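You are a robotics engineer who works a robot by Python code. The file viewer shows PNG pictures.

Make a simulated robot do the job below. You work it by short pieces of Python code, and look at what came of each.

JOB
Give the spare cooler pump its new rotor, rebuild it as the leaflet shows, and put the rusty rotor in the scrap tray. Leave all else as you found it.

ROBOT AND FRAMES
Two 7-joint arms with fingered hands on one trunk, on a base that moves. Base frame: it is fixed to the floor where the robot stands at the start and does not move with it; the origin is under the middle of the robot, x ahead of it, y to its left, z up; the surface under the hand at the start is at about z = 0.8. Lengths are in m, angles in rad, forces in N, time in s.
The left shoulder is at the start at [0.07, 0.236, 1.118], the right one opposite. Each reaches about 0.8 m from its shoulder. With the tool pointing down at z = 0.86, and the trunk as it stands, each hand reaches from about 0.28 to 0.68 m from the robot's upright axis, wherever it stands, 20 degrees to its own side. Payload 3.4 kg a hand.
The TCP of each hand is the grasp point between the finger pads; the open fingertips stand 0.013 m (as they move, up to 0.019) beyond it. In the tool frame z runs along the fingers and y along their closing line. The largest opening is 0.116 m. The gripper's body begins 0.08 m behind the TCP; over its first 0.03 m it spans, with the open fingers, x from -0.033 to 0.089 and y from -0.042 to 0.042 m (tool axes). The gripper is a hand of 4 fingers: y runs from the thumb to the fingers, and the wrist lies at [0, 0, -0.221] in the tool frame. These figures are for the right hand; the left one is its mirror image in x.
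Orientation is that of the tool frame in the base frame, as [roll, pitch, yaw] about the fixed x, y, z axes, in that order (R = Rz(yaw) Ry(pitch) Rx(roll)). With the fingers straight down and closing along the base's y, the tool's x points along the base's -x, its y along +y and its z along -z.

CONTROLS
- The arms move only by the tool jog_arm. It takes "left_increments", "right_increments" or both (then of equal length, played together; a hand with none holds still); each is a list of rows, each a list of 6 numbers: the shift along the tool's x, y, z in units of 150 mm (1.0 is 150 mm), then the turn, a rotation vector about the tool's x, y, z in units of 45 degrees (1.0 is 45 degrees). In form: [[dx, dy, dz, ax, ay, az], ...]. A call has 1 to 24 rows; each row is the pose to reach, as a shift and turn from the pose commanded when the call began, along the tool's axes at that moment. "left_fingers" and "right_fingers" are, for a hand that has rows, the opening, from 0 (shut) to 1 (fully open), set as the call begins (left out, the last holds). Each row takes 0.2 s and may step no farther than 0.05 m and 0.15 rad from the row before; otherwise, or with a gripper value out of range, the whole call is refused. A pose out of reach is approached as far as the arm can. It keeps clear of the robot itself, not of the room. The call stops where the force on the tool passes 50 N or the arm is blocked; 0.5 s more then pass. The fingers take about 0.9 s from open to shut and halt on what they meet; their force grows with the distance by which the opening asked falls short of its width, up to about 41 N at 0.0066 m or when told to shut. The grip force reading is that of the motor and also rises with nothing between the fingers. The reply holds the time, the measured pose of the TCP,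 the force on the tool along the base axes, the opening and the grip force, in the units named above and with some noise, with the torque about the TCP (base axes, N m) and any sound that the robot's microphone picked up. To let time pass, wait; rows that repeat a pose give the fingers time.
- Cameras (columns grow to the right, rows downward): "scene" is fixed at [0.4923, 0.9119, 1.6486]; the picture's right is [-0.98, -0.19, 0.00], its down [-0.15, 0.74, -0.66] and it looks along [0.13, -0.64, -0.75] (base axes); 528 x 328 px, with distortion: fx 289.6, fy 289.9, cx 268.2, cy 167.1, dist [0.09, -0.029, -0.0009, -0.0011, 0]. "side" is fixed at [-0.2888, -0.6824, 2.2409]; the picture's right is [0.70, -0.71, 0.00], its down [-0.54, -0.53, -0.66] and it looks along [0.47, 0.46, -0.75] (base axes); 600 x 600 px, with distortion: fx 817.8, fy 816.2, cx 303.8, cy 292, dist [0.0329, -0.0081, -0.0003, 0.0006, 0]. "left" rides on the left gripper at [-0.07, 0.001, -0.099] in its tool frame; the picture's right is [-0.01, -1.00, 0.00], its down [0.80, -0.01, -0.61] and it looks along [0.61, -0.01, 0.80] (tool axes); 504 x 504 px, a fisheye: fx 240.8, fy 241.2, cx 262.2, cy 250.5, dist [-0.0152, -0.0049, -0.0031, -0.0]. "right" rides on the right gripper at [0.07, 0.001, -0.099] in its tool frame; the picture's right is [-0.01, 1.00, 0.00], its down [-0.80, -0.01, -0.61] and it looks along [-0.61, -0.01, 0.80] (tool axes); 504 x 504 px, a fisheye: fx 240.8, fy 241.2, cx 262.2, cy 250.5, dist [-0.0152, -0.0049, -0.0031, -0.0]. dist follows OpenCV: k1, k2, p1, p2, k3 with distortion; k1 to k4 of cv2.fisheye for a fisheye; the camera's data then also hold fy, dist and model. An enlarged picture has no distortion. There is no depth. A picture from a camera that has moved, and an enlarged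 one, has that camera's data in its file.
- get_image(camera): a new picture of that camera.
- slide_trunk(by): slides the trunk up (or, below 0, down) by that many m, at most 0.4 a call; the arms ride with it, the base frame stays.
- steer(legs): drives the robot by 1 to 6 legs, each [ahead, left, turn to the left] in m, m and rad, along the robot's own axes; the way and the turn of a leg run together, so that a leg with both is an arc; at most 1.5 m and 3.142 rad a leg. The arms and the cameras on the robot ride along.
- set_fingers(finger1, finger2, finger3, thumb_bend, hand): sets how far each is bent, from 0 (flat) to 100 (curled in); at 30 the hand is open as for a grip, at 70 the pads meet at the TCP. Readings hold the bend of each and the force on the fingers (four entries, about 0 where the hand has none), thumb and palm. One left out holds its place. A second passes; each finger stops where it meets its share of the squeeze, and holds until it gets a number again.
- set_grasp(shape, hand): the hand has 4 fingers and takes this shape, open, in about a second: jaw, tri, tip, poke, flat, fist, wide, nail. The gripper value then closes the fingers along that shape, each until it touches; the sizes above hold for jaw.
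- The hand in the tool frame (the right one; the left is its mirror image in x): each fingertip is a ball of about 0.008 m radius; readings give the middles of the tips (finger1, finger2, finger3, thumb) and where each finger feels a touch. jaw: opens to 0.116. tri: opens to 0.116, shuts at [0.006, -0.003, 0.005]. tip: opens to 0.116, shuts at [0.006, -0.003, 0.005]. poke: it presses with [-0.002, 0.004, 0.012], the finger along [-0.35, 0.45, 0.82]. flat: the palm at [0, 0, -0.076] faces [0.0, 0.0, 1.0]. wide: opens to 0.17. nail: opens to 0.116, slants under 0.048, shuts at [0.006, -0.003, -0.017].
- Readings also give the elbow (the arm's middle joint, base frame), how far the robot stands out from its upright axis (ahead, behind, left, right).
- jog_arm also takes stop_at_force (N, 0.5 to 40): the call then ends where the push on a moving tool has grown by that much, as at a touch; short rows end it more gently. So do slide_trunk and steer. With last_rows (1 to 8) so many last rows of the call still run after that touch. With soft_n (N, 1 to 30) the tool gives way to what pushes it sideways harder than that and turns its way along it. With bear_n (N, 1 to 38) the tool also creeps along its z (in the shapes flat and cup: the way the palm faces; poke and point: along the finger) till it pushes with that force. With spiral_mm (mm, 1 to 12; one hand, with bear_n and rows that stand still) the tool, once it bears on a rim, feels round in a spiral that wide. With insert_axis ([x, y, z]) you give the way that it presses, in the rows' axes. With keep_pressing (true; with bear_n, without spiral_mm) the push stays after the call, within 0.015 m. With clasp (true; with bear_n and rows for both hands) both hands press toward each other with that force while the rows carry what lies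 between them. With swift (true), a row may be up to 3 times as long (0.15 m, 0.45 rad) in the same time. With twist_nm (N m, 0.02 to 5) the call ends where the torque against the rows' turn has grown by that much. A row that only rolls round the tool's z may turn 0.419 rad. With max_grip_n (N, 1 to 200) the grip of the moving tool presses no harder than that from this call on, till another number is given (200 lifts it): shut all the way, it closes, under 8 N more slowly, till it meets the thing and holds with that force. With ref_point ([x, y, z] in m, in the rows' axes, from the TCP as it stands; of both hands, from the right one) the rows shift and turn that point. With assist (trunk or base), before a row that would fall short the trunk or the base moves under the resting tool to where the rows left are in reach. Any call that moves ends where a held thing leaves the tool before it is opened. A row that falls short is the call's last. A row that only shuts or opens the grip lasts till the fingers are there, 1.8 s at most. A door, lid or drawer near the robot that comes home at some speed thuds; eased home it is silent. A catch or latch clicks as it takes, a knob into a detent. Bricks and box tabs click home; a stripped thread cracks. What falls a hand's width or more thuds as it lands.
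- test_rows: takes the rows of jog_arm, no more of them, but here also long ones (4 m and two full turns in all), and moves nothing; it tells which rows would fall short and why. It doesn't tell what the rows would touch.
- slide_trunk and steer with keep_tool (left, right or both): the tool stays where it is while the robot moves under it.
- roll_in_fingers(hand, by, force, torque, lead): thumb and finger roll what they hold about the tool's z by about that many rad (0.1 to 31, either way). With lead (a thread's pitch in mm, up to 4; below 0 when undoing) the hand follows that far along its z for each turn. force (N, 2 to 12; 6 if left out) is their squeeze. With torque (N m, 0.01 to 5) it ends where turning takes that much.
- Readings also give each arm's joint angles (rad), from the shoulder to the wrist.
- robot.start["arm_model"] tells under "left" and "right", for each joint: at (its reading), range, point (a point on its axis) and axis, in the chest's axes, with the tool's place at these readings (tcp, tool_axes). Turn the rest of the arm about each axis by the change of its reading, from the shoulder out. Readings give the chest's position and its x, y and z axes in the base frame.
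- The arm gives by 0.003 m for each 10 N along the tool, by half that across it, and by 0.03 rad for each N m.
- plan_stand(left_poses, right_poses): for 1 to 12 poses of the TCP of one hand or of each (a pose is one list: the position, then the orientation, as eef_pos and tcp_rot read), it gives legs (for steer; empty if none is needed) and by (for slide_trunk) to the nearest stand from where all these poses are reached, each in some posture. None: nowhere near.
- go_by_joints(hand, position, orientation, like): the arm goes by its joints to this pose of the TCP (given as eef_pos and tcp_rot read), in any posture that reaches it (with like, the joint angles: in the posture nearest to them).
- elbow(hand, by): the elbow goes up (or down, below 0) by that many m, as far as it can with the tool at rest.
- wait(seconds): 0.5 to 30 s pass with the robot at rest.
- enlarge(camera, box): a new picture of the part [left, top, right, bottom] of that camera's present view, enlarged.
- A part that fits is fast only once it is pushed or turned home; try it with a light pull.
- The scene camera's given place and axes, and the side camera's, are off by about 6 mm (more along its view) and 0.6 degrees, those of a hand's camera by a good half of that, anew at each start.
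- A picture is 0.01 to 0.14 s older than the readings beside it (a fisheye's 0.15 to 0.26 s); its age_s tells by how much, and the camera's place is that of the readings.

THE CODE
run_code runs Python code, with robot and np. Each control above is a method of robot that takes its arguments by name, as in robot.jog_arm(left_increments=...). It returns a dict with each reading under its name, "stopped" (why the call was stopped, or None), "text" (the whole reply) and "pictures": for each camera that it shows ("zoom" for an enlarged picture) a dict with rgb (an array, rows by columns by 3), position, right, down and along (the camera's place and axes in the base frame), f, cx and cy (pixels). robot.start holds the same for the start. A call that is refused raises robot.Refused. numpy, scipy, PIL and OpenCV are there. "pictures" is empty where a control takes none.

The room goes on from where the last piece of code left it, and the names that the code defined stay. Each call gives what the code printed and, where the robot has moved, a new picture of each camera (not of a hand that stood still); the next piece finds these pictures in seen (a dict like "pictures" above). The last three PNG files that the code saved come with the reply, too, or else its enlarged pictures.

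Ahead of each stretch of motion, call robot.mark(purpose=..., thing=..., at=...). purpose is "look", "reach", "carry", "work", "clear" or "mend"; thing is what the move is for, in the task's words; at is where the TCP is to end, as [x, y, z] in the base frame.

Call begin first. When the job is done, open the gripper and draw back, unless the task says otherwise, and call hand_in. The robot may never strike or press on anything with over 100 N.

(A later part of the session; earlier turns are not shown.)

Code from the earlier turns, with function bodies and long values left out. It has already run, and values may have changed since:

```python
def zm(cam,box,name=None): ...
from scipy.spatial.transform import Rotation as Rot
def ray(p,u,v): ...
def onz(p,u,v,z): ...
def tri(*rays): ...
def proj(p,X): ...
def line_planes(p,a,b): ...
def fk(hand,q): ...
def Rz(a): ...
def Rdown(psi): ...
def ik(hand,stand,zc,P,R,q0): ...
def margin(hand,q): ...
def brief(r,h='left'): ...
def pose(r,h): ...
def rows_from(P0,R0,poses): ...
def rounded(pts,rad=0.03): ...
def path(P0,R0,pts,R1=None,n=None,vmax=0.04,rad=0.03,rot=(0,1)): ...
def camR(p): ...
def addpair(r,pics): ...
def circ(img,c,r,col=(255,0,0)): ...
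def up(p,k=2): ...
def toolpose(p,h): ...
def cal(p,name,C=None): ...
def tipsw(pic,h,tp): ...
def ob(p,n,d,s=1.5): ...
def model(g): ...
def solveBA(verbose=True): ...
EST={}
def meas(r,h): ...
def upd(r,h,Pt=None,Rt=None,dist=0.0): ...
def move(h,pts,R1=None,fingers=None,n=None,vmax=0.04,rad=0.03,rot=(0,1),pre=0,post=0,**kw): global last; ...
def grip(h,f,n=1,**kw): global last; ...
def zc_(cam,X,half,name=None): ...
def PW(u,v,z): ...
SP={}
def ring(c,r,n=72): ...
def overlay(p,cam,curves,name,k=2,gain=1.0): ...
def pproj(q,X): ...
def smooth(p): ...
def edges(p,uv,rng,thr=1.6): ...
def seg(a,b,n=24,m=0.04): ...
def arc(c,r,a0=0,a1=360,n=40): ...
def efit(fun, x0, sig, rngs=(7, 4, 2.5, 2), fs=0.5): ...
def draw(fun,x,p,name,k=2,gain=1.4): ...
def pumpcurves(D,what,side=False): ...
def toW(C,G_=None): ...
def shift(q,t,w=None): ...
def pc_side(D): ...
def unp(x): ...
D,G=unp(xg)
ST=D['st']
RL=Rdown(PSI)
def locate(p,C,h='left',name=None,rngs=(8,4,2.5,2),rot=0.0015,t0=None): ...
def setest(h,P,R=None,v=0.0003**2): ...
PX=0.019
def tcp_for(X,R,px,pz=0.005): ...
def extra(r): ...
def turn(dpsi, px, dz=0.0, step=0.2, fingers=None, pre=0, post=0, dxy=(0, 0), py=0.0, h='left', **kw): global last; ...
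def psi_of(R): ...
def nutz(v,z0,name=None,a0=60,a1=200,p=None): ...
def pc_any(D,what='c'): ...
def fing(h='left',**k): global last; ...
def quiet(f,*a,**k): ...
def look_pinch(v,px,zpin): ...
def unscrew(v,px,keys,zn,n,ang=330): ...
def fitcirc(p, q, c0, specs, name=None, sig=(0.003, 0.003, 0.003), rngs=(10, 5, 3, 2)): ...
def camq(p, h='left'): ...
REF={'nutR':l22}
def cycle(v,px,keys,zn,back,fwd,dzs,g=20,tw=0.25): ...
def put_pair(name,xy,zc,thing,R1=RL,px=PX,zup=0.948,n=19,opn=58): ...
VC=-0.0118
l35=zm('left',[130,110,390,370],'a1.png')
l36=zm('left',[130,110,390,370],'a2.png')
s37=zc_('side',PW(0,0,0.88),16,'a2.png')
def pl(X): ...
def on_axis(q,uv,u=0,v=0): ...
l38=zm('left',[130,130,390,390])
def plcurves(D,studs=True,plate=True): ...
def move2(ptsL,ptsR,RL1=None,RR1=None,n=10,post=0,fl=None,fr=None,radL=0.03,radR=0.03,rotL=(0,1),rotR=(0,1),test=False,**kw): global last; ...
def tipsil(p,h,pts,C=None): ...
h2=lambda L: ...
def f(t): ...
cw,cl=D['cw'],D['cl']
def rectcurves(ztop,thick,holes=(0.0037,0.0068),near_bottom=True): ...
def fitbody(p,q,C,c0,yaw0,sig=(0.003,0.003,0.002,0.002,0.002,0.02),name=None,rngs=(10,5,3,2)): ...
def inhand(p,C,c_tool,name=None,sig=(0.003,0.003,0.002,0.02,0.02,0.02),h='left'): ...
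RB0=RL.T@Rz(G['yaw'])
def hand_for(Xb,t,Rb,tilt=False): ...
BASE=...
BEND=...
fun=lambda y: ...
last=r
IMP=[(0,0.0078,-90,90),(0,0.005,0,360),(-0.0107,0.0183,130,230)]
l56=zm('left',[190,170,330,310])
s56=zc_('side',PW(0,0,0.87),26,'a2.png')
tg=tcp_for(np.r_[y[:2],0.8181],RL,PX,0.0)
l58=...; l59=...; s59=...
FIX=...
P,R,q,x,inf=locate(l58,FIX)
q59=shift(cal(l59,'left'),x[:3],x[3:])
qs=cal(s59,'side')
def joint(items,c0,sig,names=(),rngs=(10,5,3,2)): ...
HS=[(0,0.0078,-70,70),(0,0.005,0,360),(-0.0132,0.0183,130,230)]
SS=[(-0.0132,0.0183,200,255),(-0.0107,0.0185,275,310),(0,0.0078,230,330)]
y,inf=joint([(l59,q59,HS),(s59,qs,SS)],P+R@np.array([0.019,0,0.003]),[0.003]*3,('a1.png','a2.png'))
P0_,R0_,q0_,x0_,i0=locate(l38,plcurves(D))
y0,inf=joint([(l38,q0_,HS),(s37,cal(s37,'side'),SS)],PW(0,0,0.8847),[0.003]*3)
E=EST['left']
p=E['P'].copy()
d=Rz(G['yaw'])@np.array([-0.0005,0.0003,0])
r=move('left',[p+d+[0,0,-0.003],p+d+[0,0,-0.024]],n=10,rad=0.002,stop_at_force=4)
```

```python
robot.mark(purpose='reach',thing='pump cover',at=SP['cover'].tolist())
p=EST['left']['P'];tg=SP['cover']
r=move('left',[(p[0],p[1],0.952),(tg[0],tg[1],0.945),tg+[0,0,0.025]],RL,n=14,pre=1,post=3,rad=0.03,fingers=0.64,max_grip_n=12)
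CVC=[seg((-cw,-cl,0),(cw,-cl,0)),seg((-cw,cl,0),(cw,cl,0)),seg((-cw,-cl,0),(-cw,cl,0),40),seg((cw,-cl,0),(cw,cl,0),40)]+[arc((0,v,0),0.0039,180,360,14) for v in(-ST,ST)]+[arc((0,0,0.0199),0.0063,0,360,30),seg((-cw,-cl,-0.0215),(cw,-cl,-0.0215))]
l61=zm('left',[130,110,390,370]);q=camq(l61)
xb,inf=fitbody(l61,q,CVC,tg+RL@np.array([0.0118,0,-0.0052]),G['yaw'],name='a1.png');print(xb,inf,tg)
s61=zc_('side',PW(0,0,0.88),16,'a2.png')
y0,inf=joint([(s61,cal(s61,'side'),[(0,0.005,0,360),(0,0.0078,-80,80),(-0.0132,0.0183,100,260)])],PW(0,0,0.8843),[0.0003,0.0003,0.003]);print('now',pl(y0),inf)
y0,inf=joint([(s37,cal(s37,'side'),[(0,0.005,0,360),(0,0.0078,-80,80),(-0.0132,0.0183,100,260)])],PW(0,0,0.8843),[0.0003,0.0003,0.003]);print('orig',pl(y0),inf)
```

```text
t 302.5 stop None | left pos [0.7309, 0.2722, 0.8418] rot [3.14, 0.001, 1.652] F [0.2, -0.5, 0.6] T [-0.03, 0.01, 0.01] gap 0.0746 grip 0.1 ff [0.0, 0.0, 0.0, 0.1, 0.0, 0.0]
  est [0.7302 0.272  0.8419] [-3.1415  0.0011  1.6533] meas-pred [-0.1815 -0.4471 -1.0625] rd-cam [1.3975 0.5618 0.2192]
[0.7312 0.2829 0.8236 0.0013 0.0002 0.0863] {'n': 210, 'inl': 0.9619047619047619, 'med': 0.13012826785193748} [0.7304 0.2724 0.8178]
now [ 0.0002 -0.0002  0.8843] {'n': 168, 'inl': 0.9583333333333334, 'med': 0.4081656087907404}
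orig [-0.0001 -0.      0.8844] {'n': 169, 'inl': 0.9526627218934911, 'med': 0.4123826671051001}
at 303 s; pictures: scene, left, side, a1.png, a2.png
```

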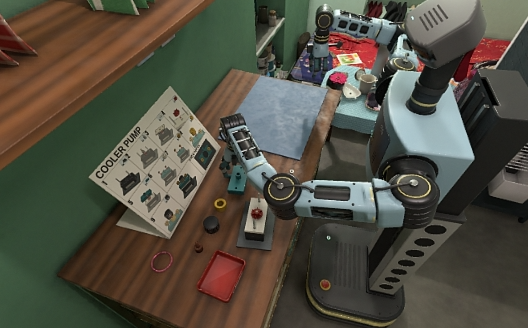

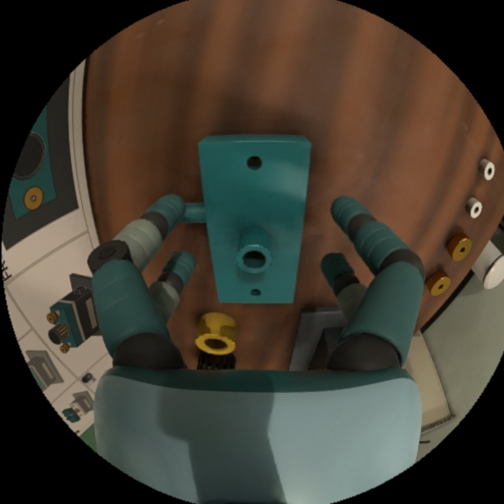

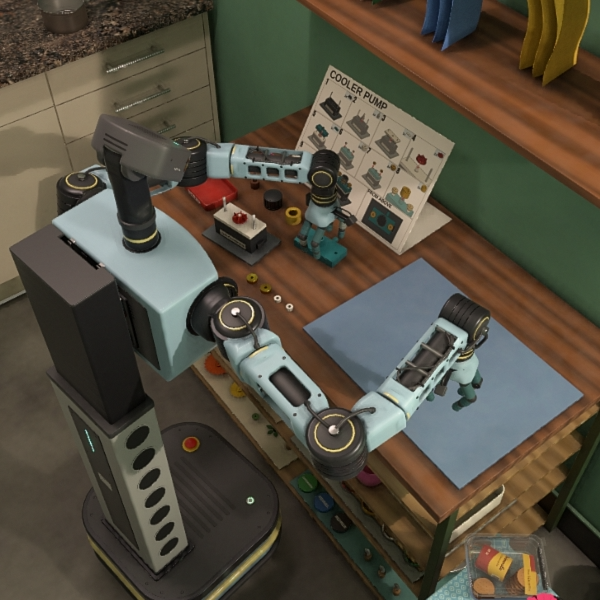

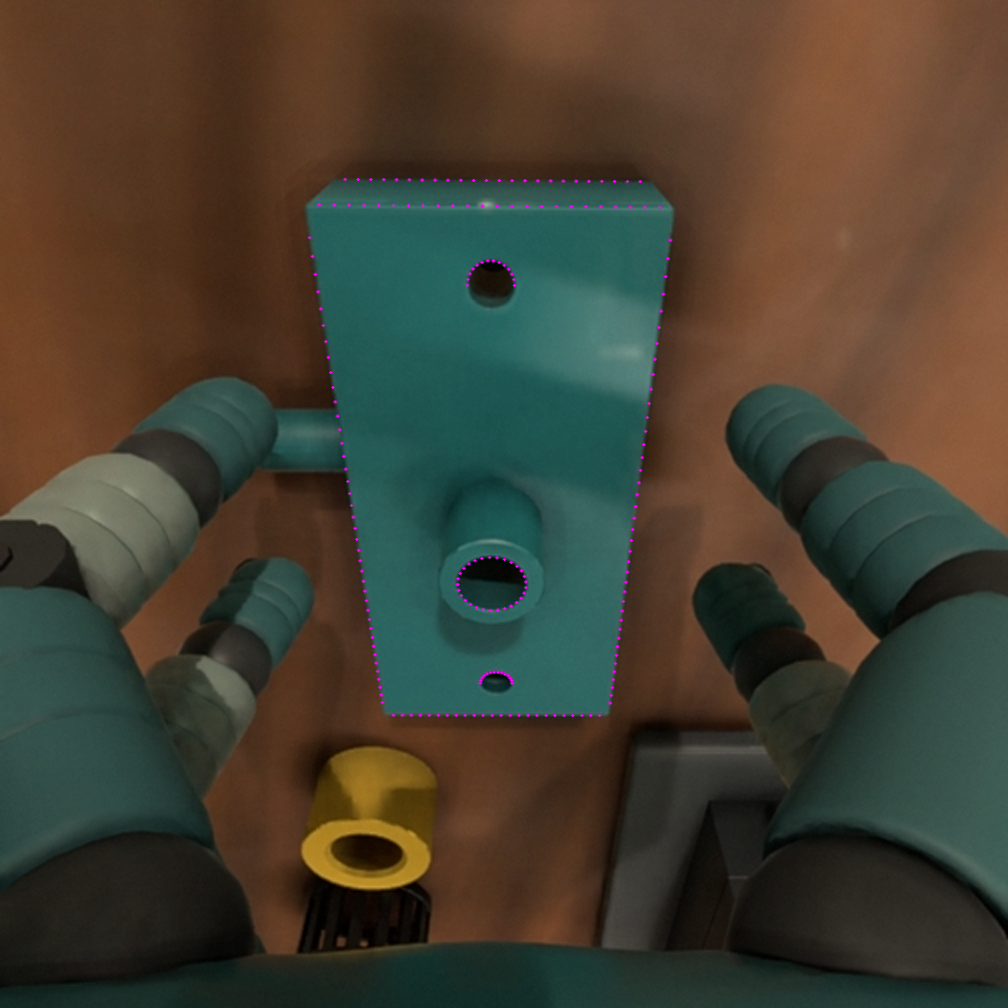

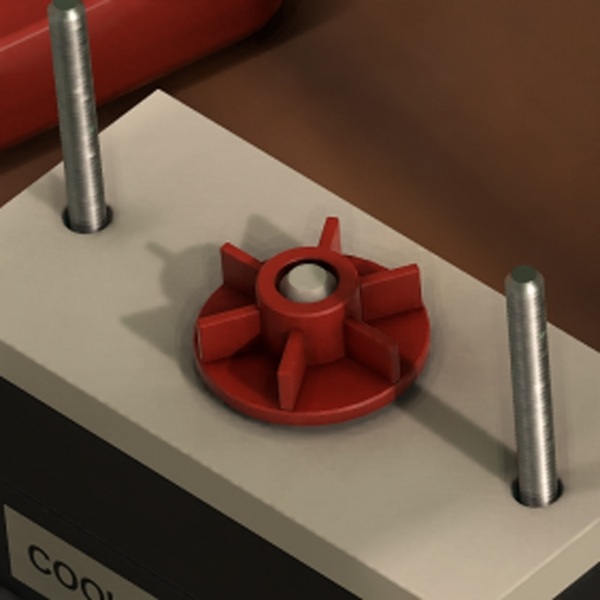

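```python
tg=xb[:3]+Rz(xb[5])@np.array([0,-0.0118,-0.0052])
r=move('left',[tg],n=4)
r=grip('left',0.3)
l62=zm('left',[130,110,390,370])
for nm,p in(('old seated',l35),('old up',l36),('now',l62)):
    t,Rb,inf=inhand(p,CVC,[0.0118,0,-0.0052]);print(nm,t*1000,Rot.from_matrix(RB0.T@Rb).as_rotvec(),inf)
if min(r['left_finger forces'][i] for i in (0,1,2,4))>3:
    Ph,Rh=hand_for(PW(0,0,0.9435),t,Rb)
    robot.mark(purpose='carry',thing='pump cover',at=PW(0,VC,0.8864).tolist())
    p=EST['left']['P']
    r=move('left',[(p[0],p[1],0.945),(Ph[0]+0.012,Ph[1]-0.02,0.955),Ph],Rh,n=16,post=3,rad=0.04)
    l63=zm('left',[130,70,390,330])
    PEND=[seg((-cw,-cl,D['z0']),(cw,-cl,D['z0'])),seg((-cw,-cl,D['z1']),(-cw,-cl+0.012,D['z1']),6),seg((cw,-cl,D['z1']),(cw,-cl+0.012,D['z1']),6)]+BEND[3:]
    P,R,q,x,inf=locate(l63,BASE+PEND,name='a1.png');print(P,x*1000,inf)
    t,Rb,inf=inhand(l63,CVC,t);print(t*1000,Rot.from_matrix(RB0.T@Rb).as_rotvec(),inf)
    print('cover centre',pl(P+R@t),'rot',Rot.from_matrix(Rz(-G['yaw'])@R@Rb).as_rotvec())
    s63=zc_('side',PW(0,0,0.92),30);zt=(P+R@t)[2]
    cur=toW([np.array([(-cw,-cl,z),(cw,-cl,z),(cw,cl,z),(-cw,cl,z),(-cw,-cl,z)]) for z in(zt,zt-0.0221)]+[arc((0,v,zt),0.0039) for v in(-ST,ST)])
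    overlay(s63,'side',cur,'a2.png')
```

```text
t 303.8 stop None | left pos [0.7338, 0.2717, 0.8176] rot [3.14, 0.001, 1.653] F [-0.5, 0.8, 0.5] T [0.04, 0.01, 0.03] gap 0.0746 grip 0.0 ff [0.0, 0.0, 0.1, 0.1, 0.1, 0.0]
  est [0.7327 0.2716 0.8181] [3.1413 0.0014 1.6533] meas-pred [ 0.915   1.0128 -0.5265] rd-cam [ 1.3506 -0.8881 -0.5054]
t 305.0 stop None | left pos [0.7339, 0.2716, 0.8173] rot [3.14, 0.001, 1.652] F [-0.6, 1.1, 0.5] T [0.02, -0.02, 0.01] gap 0.0521 grip 11.7 ff [11.0, 11.1, 10.9, 0.1, 11.0, 0.0]
  tips [[-0.0199, 0.0348, 0.0053], [0.0189, 0.0353, 0.0054], [0.0193, -0.0333, 0.0052], [-0.0181, -0.0331, 0.0035]]
  est [0.7329 0.2718 0.8179] [3.1411 0.0015 1.6531] meas-pred [ 0.5358  0.3557 -0.5576] rd-cam [ 1.3814 -0.8007 -0.5094]
old seated [11.4873  0.6155 -5.5264] [-0.0004  0.0002  0.0007] {'n': 208, 'inl': 0.8798076923076923, 'med': 0.20229869355228516}
old up [11.5139  0.6241 -5.5031] [-0.0056 -0.0003  0.0018] {'n': 210, 'inl': 0.9428571428571428, 'med': 0.24279886435376266}
now [11.6115  0.3626 -5.4863] [0.0036 0.0053 0.0126] {'n': 210, 'inl': 0.9952380952380953, 'med': 0.12812085959281283}
t 308.9 stop None | left pos [0.6226, 0.4363, 0.9384] rot [-3.139, 0.0, 1.642] F [-0.1, -0.3, -0.9] T [0.02, -0.04, 0.01] gap 0.0519 grip 11.8 ff [10.8, 11.0, 10.7, 0.0, 11.0, 0.0]
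  est [0.6223 0.4363 0.9382] [-3.1398 -0.0002  1.6423] meas-pred [ 0.2941 -0.4224  0.2106] rd-cam [0.492  0.1417 0.3515]
[0.6227 0.4359 0.9388] [ 0.6441 -0.213   0.7857 -0.8668  0.2924  0.161 ] {'n': 111, 'inl': 0.9279279279279279, 'med': 0.3318022429508962}
[11.802   0.4339 -5.3425] [-0.0019  0.0027  0.0123] {'n': 207, 'inl': 0.9323671497584541, 'med': 0.21928585408586382}
cover centre [ 0.0006 -0.0007  0.9441] rot [-0.0021  0.0069  0.0022]
at 309 s; pictures: scene, left, side, a1.png, a2.png
```

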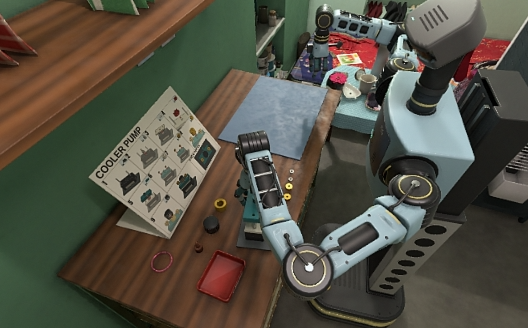

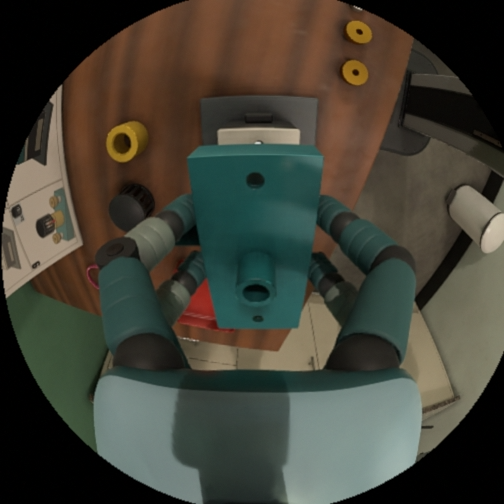

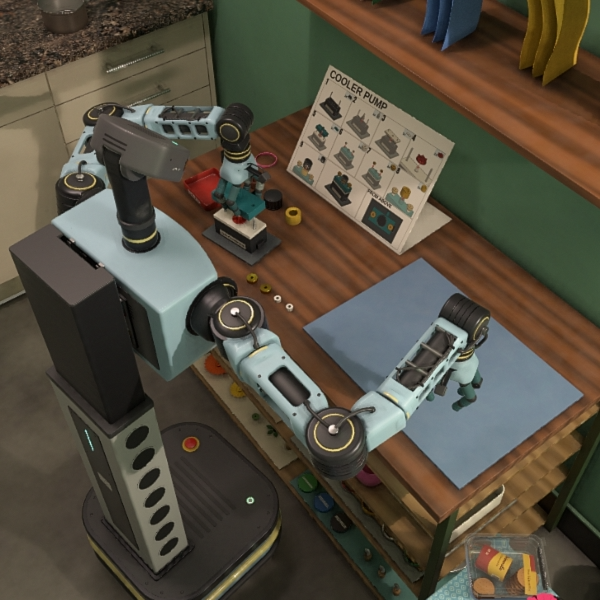

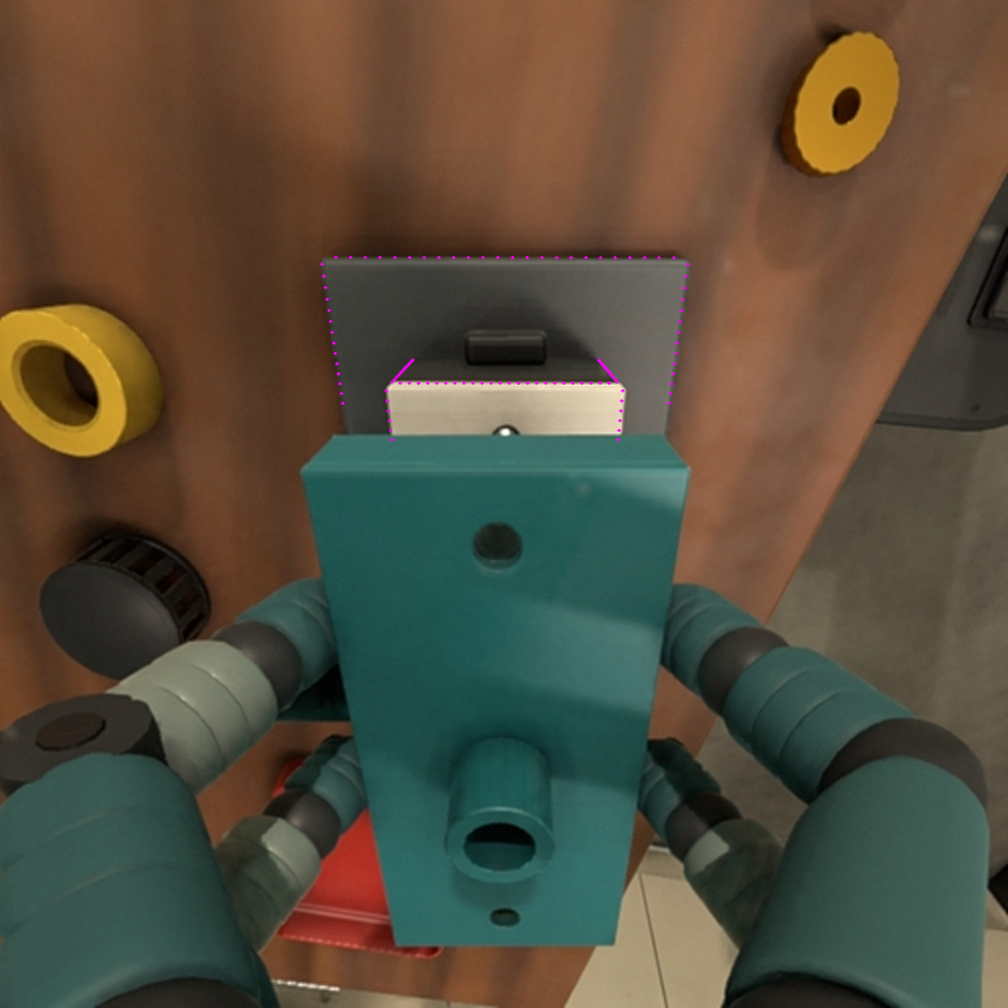

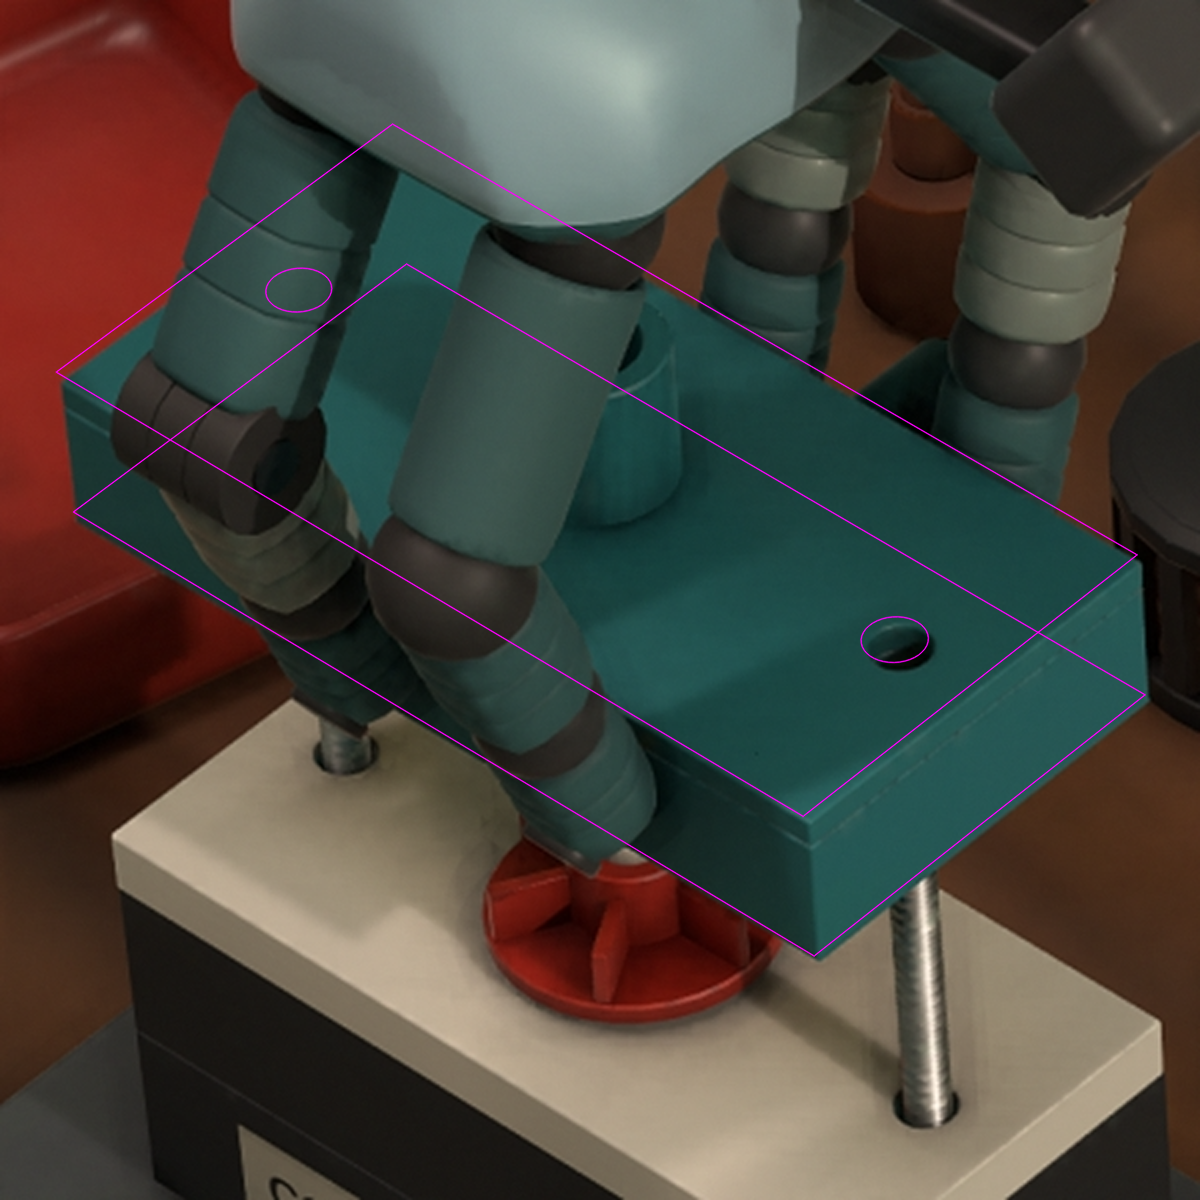

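```python
print(EST['left'])
p=zm('left',[90,90,430,430],'a.png')
p=zc_('side',PW(0,0,0.91),45,'b.png')
p=zc_('scene',PW(0,0,0.91),35,'c.png')
```

```text
{'P': array([0.6223, 0.4363, 0.9382]), 'R': array([[-0.0715,  0.9974, -0.0018],
       [ 0.9974,  0.0715,  0.    ],
       [ 0.0002, -0.0018, -1.    ]]), 'v': np.float64(2.8682872982359044e-07), 'vr': np.float64(2.1846723394875367e-06)}
at 309 s; pictures: a.png, b.png, c.png
```

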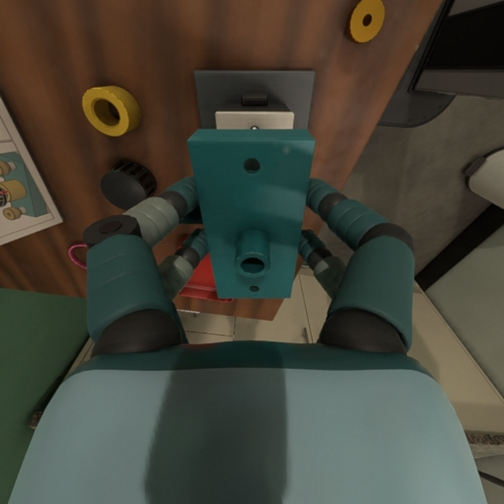

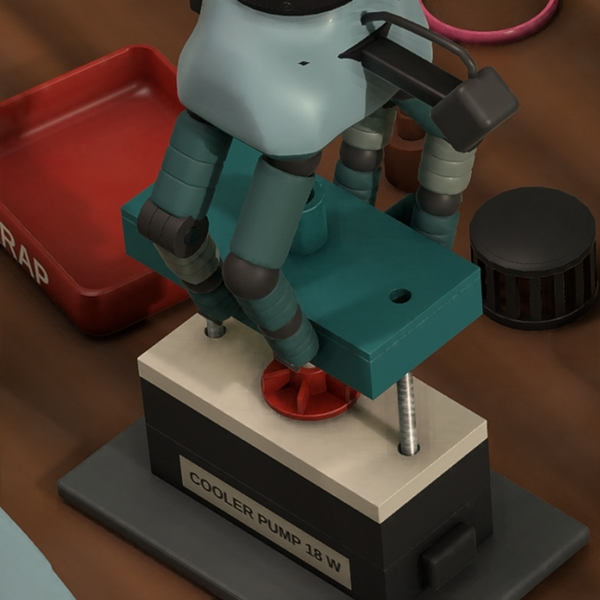

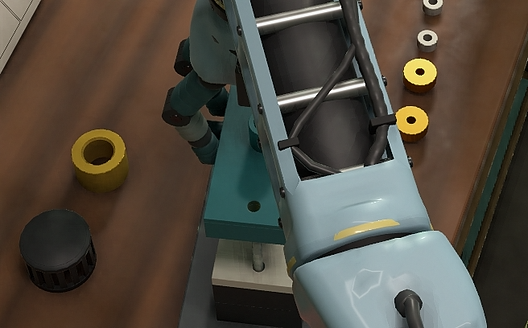

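```python
P=EST['left']['P'].copy()
d=Rz(G['yaw'])@np.array([-0.0003,0.0006,0])
tg=P+d; tg[2]=0.8864
robot.mark(purpose='carry',thing='cover onto the studs',at=tg.tolist())
r=move('left',[np.r_[tg[:2],P[2]-0.004],np.r_[tg[:2],0.8835]],n=14,rad=0.002,stop_at_force=4.0)
print(r['left_fingertips'])
p=zc_('side',PW(0,0,0.89),45,'b.png')
p=zm('left',[130,130,390,390],'a.png')
```

```text
t 312.4 stop stopped in row 14 (left hand): the force on the tool changed by as much as was asked; the commanded pose now lies on the row's line, as far along as the tool got | left pos [0.6222, 0.4368, 0.8869] rot [-3.139, 0.0, 1.642] F [0.4, 0.0, -1.0] T [-0.01, -0.04, -0.03] gap 0.0519 grip 12.0 ff [10.7, 11.7, 11.1, 0.0, 11.2, 0.0]
  >> ["stopped in row 14 (left hand): the force on the tool changed by as much as was asked; the commanded pose now lies on the row's line, as far along as the tool got"]
  est [0.6214 0.4372 0.8866] [-3.1395 -0.0001  1.6426] meas-pred [-0.5258  0.3053  3.1445] rd-cam [ 1.5611 -0.7865  0.5111]
[[-0.0199, 0.0348, 0.0053], [0.0189, 0.0353, 0.0054], [0.0193, -0.0333, 0.0052], [-0.0181, -0.0331, 0.0035]]
at 312 s; pictures: scene, left, side, b.png, a.png
```

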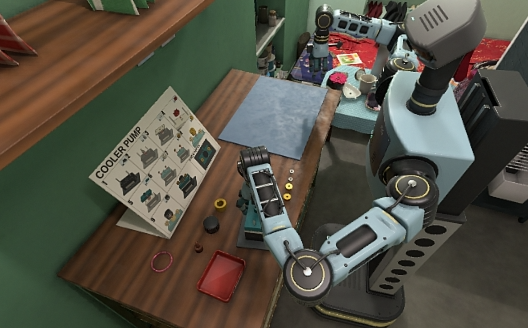

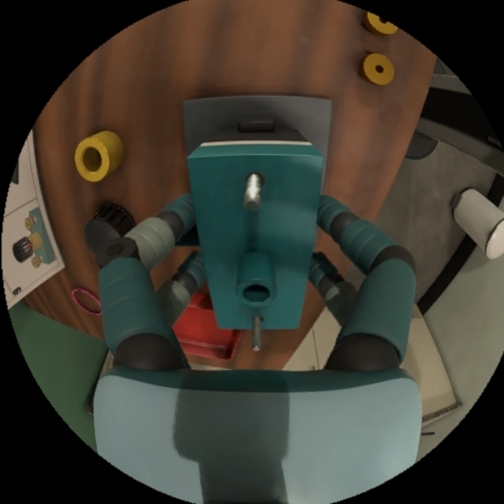

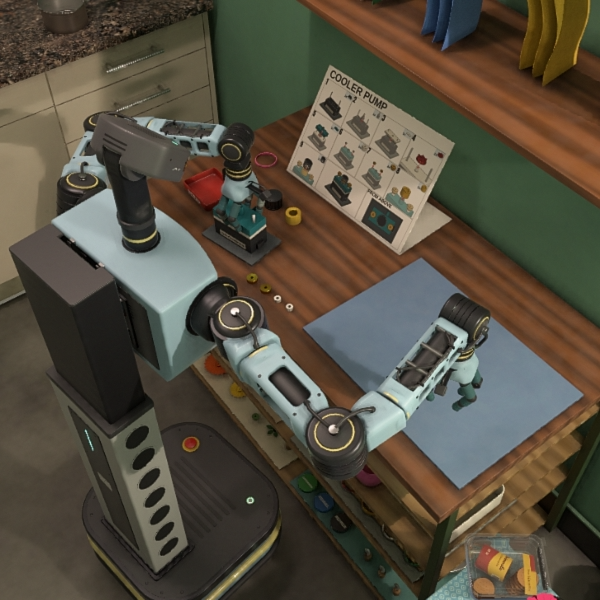

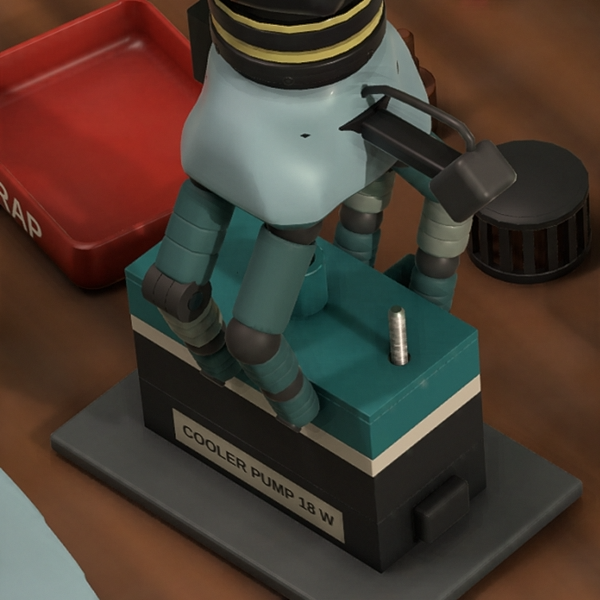

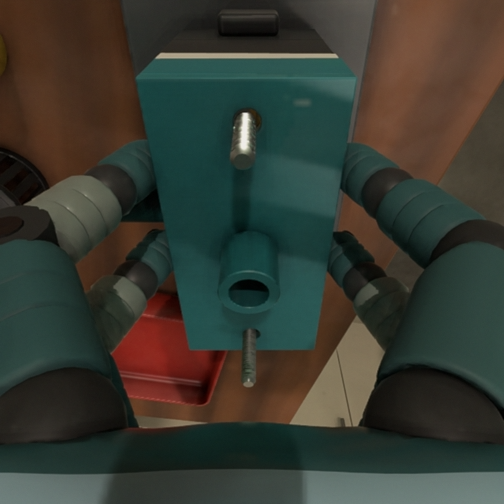

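```python
p=zc_('side',PW(0,0,0.89),35)
overlay(p,'side',toW(pumpcurves(D,'cpw')),'b.png',k=2)
p=zm('left',[130,130,390,390])
P,R,q,x,inf=locate(p,pumpcurves(D,'cw'),name='a.png');print(P,np.degrees(psi_of(R)),inf)
print(last['left_bend'])
```

```text
[0.6221 0.4363 0.8861] 94.13732494896638 {'n': 176, 'inl': 0.9431818181818182, 'med': 0.3255590465653526}
[51.0, 52.0, 52.0, 52.0]
at 312 s; pictures: b.png, a.png
```

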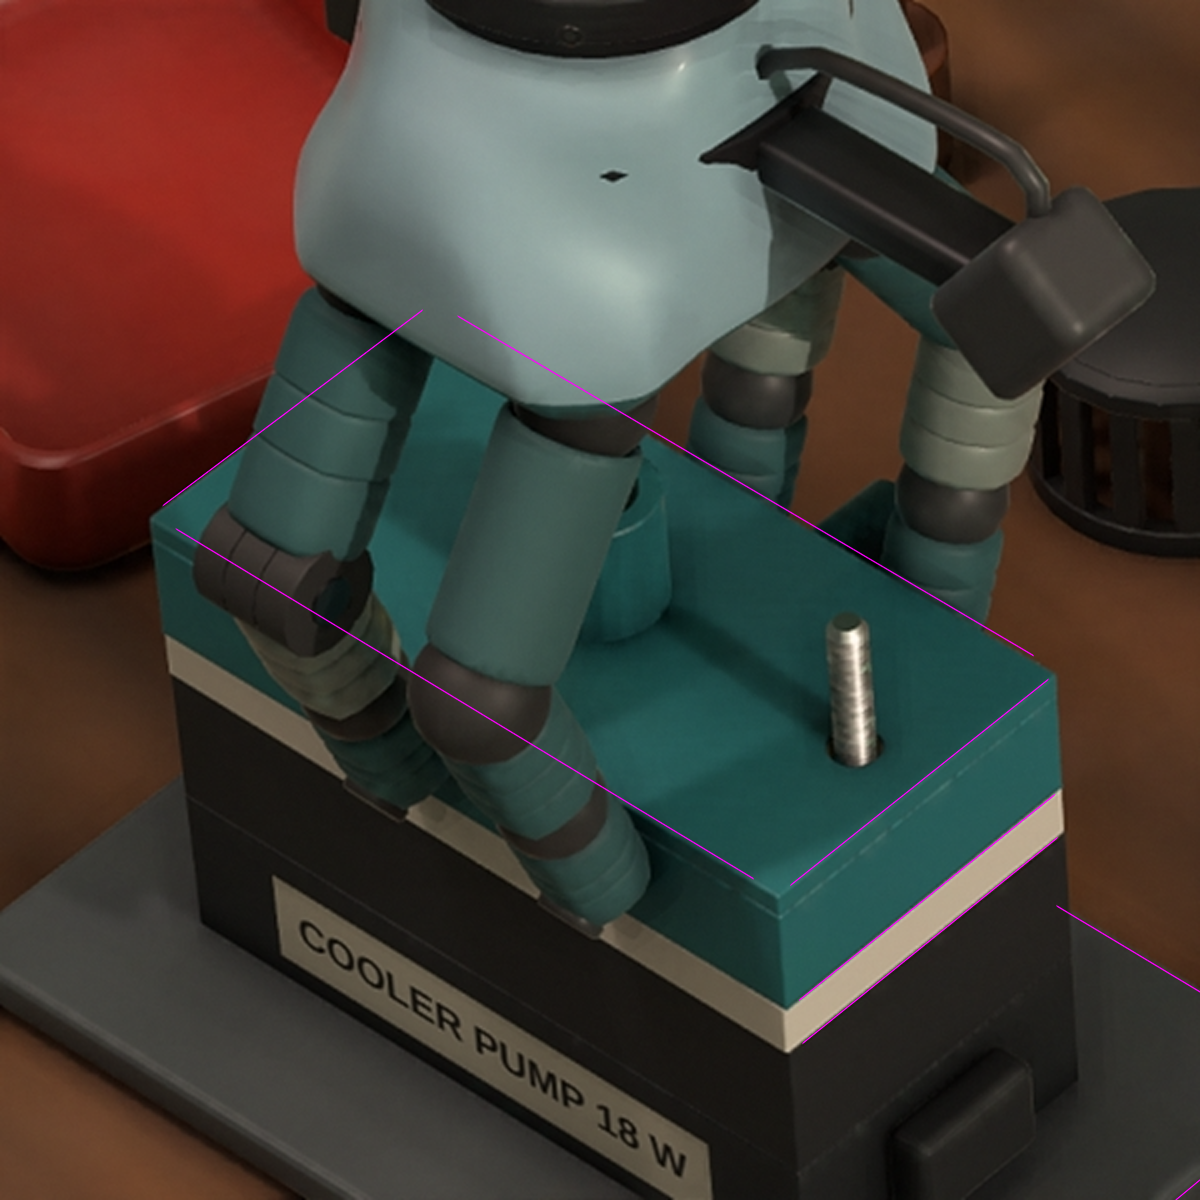

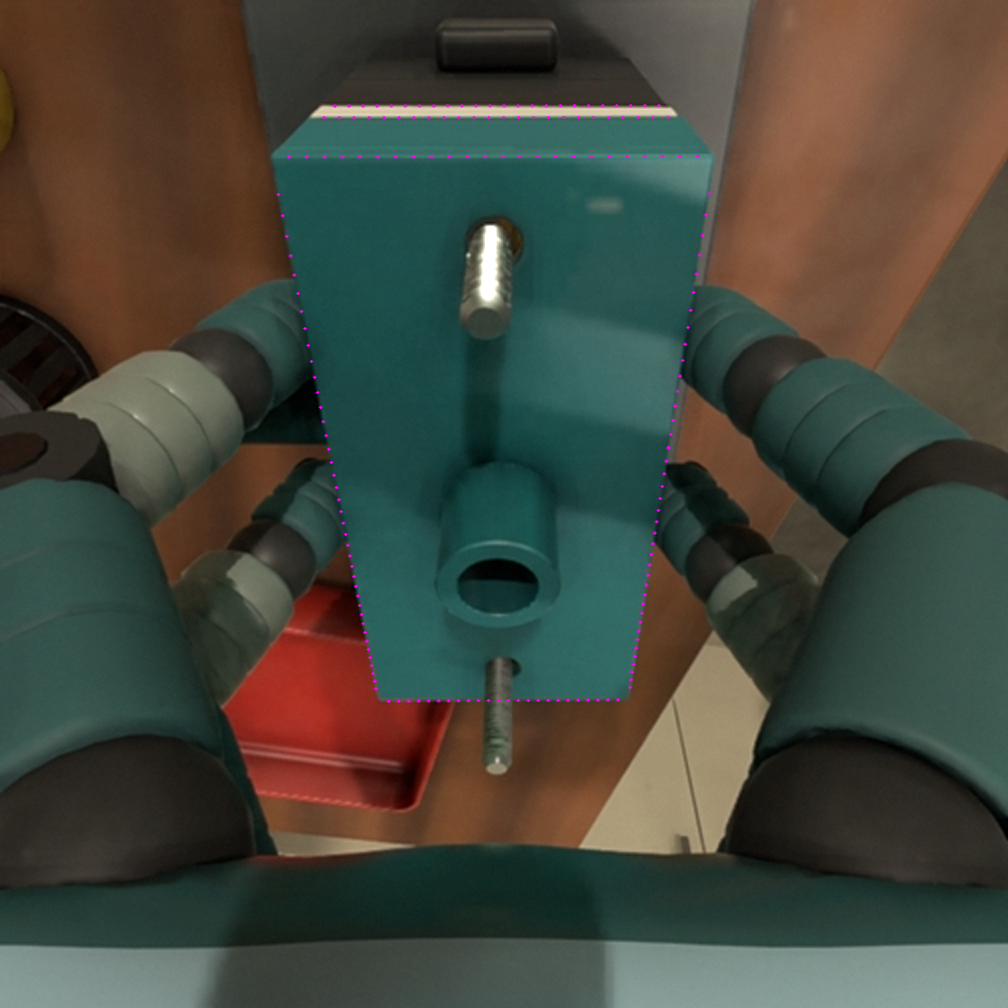

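```python
setest('left',P)
P0=EST['left']['P'].copy()
robot.mark(purpose='clear',thing='cover',at=[P0[0],P0[1],0.94])
r=move('left',[(P0[0],P0[1],0.925),(P0[0]-0.008,P0[1]-0.02,0.942)],RL,fingers=0.62,pre=1,n=5,rad=0.012)
tg=tcp_for((SP['spL'][0],SP['spL'][1],0),RL,PX);tg[2]=SP['spL'][2]
robot.mark(purpose='reach',thing='first white spacer',at=tg.tolist())
r=move('left',[(0.585,0.33,0.945),(tg[0],tg[1],0.89),(tg[0],tg[1],0.835)],RL,fingers=0.30,n=13,rad=0.05,post=3,max_grip_n=20)
print(r['left_fingertips'],r['left_bend'])
p=zm('left',[170,170,350,350]);q=camq(p)
y,inf=fitcirc(p,q,[SP['spL'][0],SP['spL'][1],0.8112],[(0,0.008,0,360),(0,0.0037,0,360),(-0.0092,0.008,110,250)],'a.png');print(y,inf)
```

```text
t 314.7 stop None | left pos [0.6127, 0.4164, 0.9423] rot [-3.14, 0.0, 1.654] F [0.5, 0.1, 0.8] T [-0.02, 0.0, -0.01] gap 0.0721 grip 0.0 ff [0.1, 0.1, 0.1, 0.0, 0.1, 0.0]
  est [0.6134 0.4163 0.9422] [-3.1409 -0.0003  1.654 ] meas-pred [-1.7704  0.1247  0.5619] rd-cam [ 0.6788 -0.0163 -0.5239]
t 318.0 stop None | left pos [0.5483, 0.1846, 0.8352] rot [3.141, 0.002, 1.655] F [-0.6, 0.5, -0.5] T [0.02, 0.01, 0.04] gap 0.0349 grip 0.0 ff [0.0, 0.0, 0.1, 0.0, 0.0, 0.0]
  est [0.5475 0.1848 0.8352] [3.1413 0.0014 1.6546] meas-pred [0.8199 0.9047 0.2029] rd-cam [ 1.2894 -0.7849 -0.0059]
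[[-0.0187, 0.0249, 0.0053], [0.0187, 0.0248, 0.004], [0.019, -0.0251, 0.0045], [-0.0178, -0.0254, 0.0045]] [58.0, 58.0, 58.0, 58.0]
[0.5461 0.2062 0.8068] {'n': 172, 'inl': 0.8895348837209303, 'med': 0.43351326508315935}
at 318 s; pictures: scene, left, side, a.png
```

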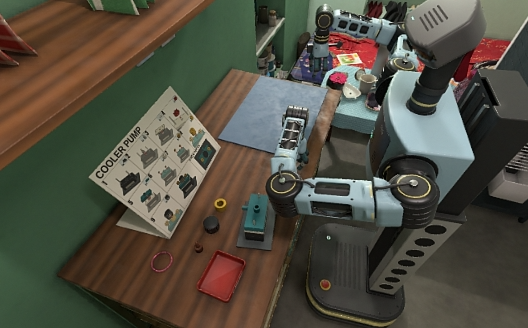

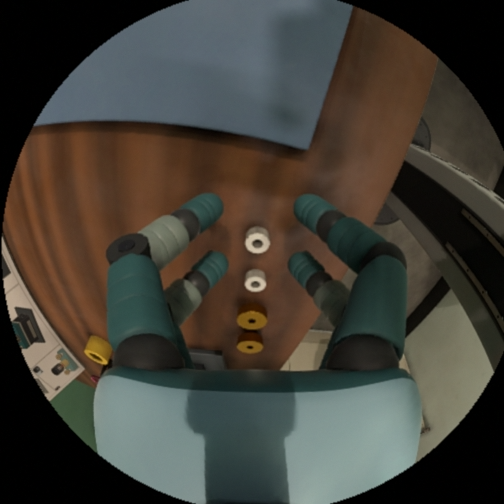

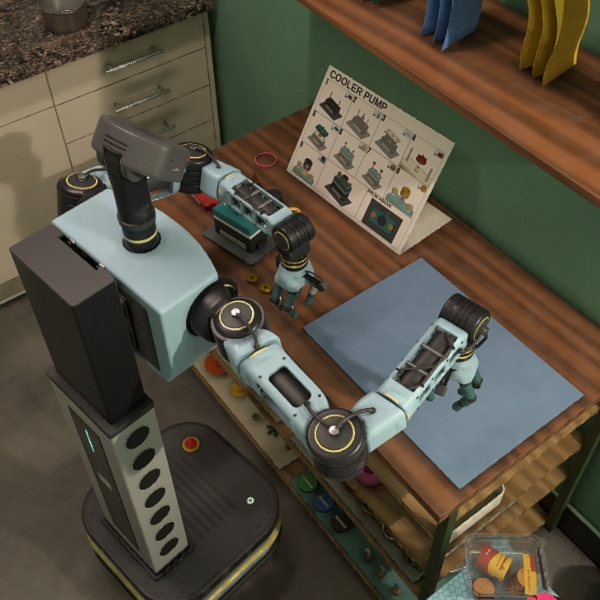

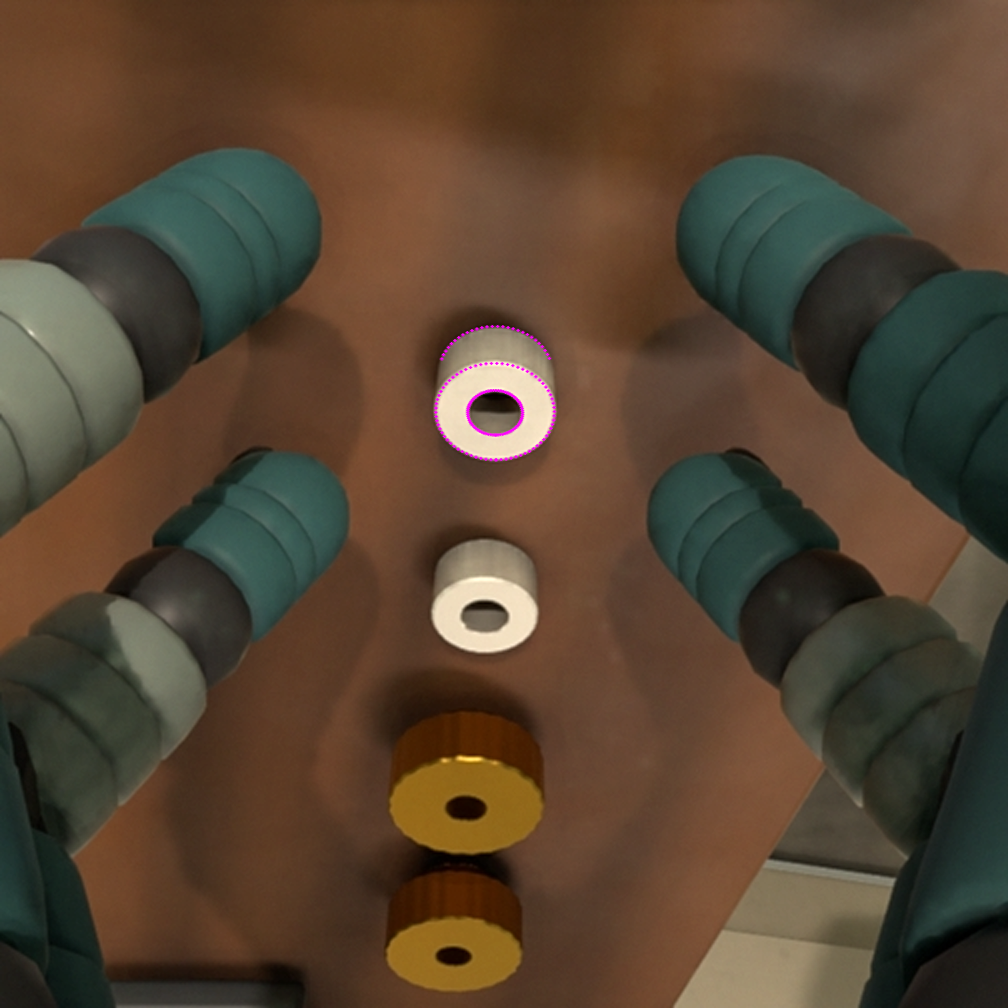

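```python
y,inf=fitcirc(p,q,[SP['spL'][0],SP['spL'][1],0.8108],[(0,0.0078,0,360),(0,0.0036,0,360),(-0.0092,0.0078,110,250)],sig=(0.003,0.003,0.00001));print(y,inf)
tg=tcp_for((y[0],y[1],0),RL,PX);tg[2]=0.8153
robot.mark(purpose='reach',thing='first white spacer',at=tg.tolist())
r=move('left',[tg],RL,n=4)
r=fing(finger2=72,finger3=72)
p=zm('left',[190,200,330,340],'a.png')
c,Rr,inf=None,None,None
q=cal(p,'left');Pt,Rt=toolpose(p,'left')
y2,inf=fitcirc(p,q,Pt+Rt@np.array([PX,0,0.0045]),[(0,0.0078,-50,50),(0,0.0078,130,230),(0,0.0036,0,360)],'a.png',sig=(0.003,0.003,0.0005));print(Rt.T@(y2-Pt),inf)
pr=REF['spL']; print(type(pr))
```

```text
[0.5463 0.2034 0.8108] {'n': 172, 'inl': 0.9069767441860465, 'med': 0.4912726435321415}
t 319.4 stop None | left pos [0.5471, 0.1834, 0.8158] rot [3.141, 0.002, 1.655] F [-0.1, 0.2, 0.5] T [-0.01, 0.02, -0.01] gap 0.0349 grip 0.1 ff [0.0, 0.0, 0.2, 0.0, 0.1, 0.1]
  est [0.5474 0.1841 0.8155] [3.1415 0.001  1.6544] meas-pred [-0.8306 -0.6243  0.3074] rd-cam [ 0.152  -0.7913  0.3852]
  fing t 320.5 bend [58.0, 66.0, 66.0, 58.0] ff [0.0, 4.5, 4.4, 0.0, 0.0, 0.0] F [0.3, -0.1, 2.6] tips [[-0.0187, 0.0249, 0.0053], [0.0189, 0.0128, 0.005], [0.0186, -0.0144, 0.0055], [-0.0178, -0.0254, 0.0045]] touch [None, [0.0182, 0.0065, 0.0063], [0.0194, -0.0077, 0.006], None] None
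[ 0.0181 -0.0005  0.0045] {'n': 112, 'inl': 0.875, 'med': 0.3132944233063494}
<class 'dict'>
at 321 s; pictures: scene, left, side, a.png
```

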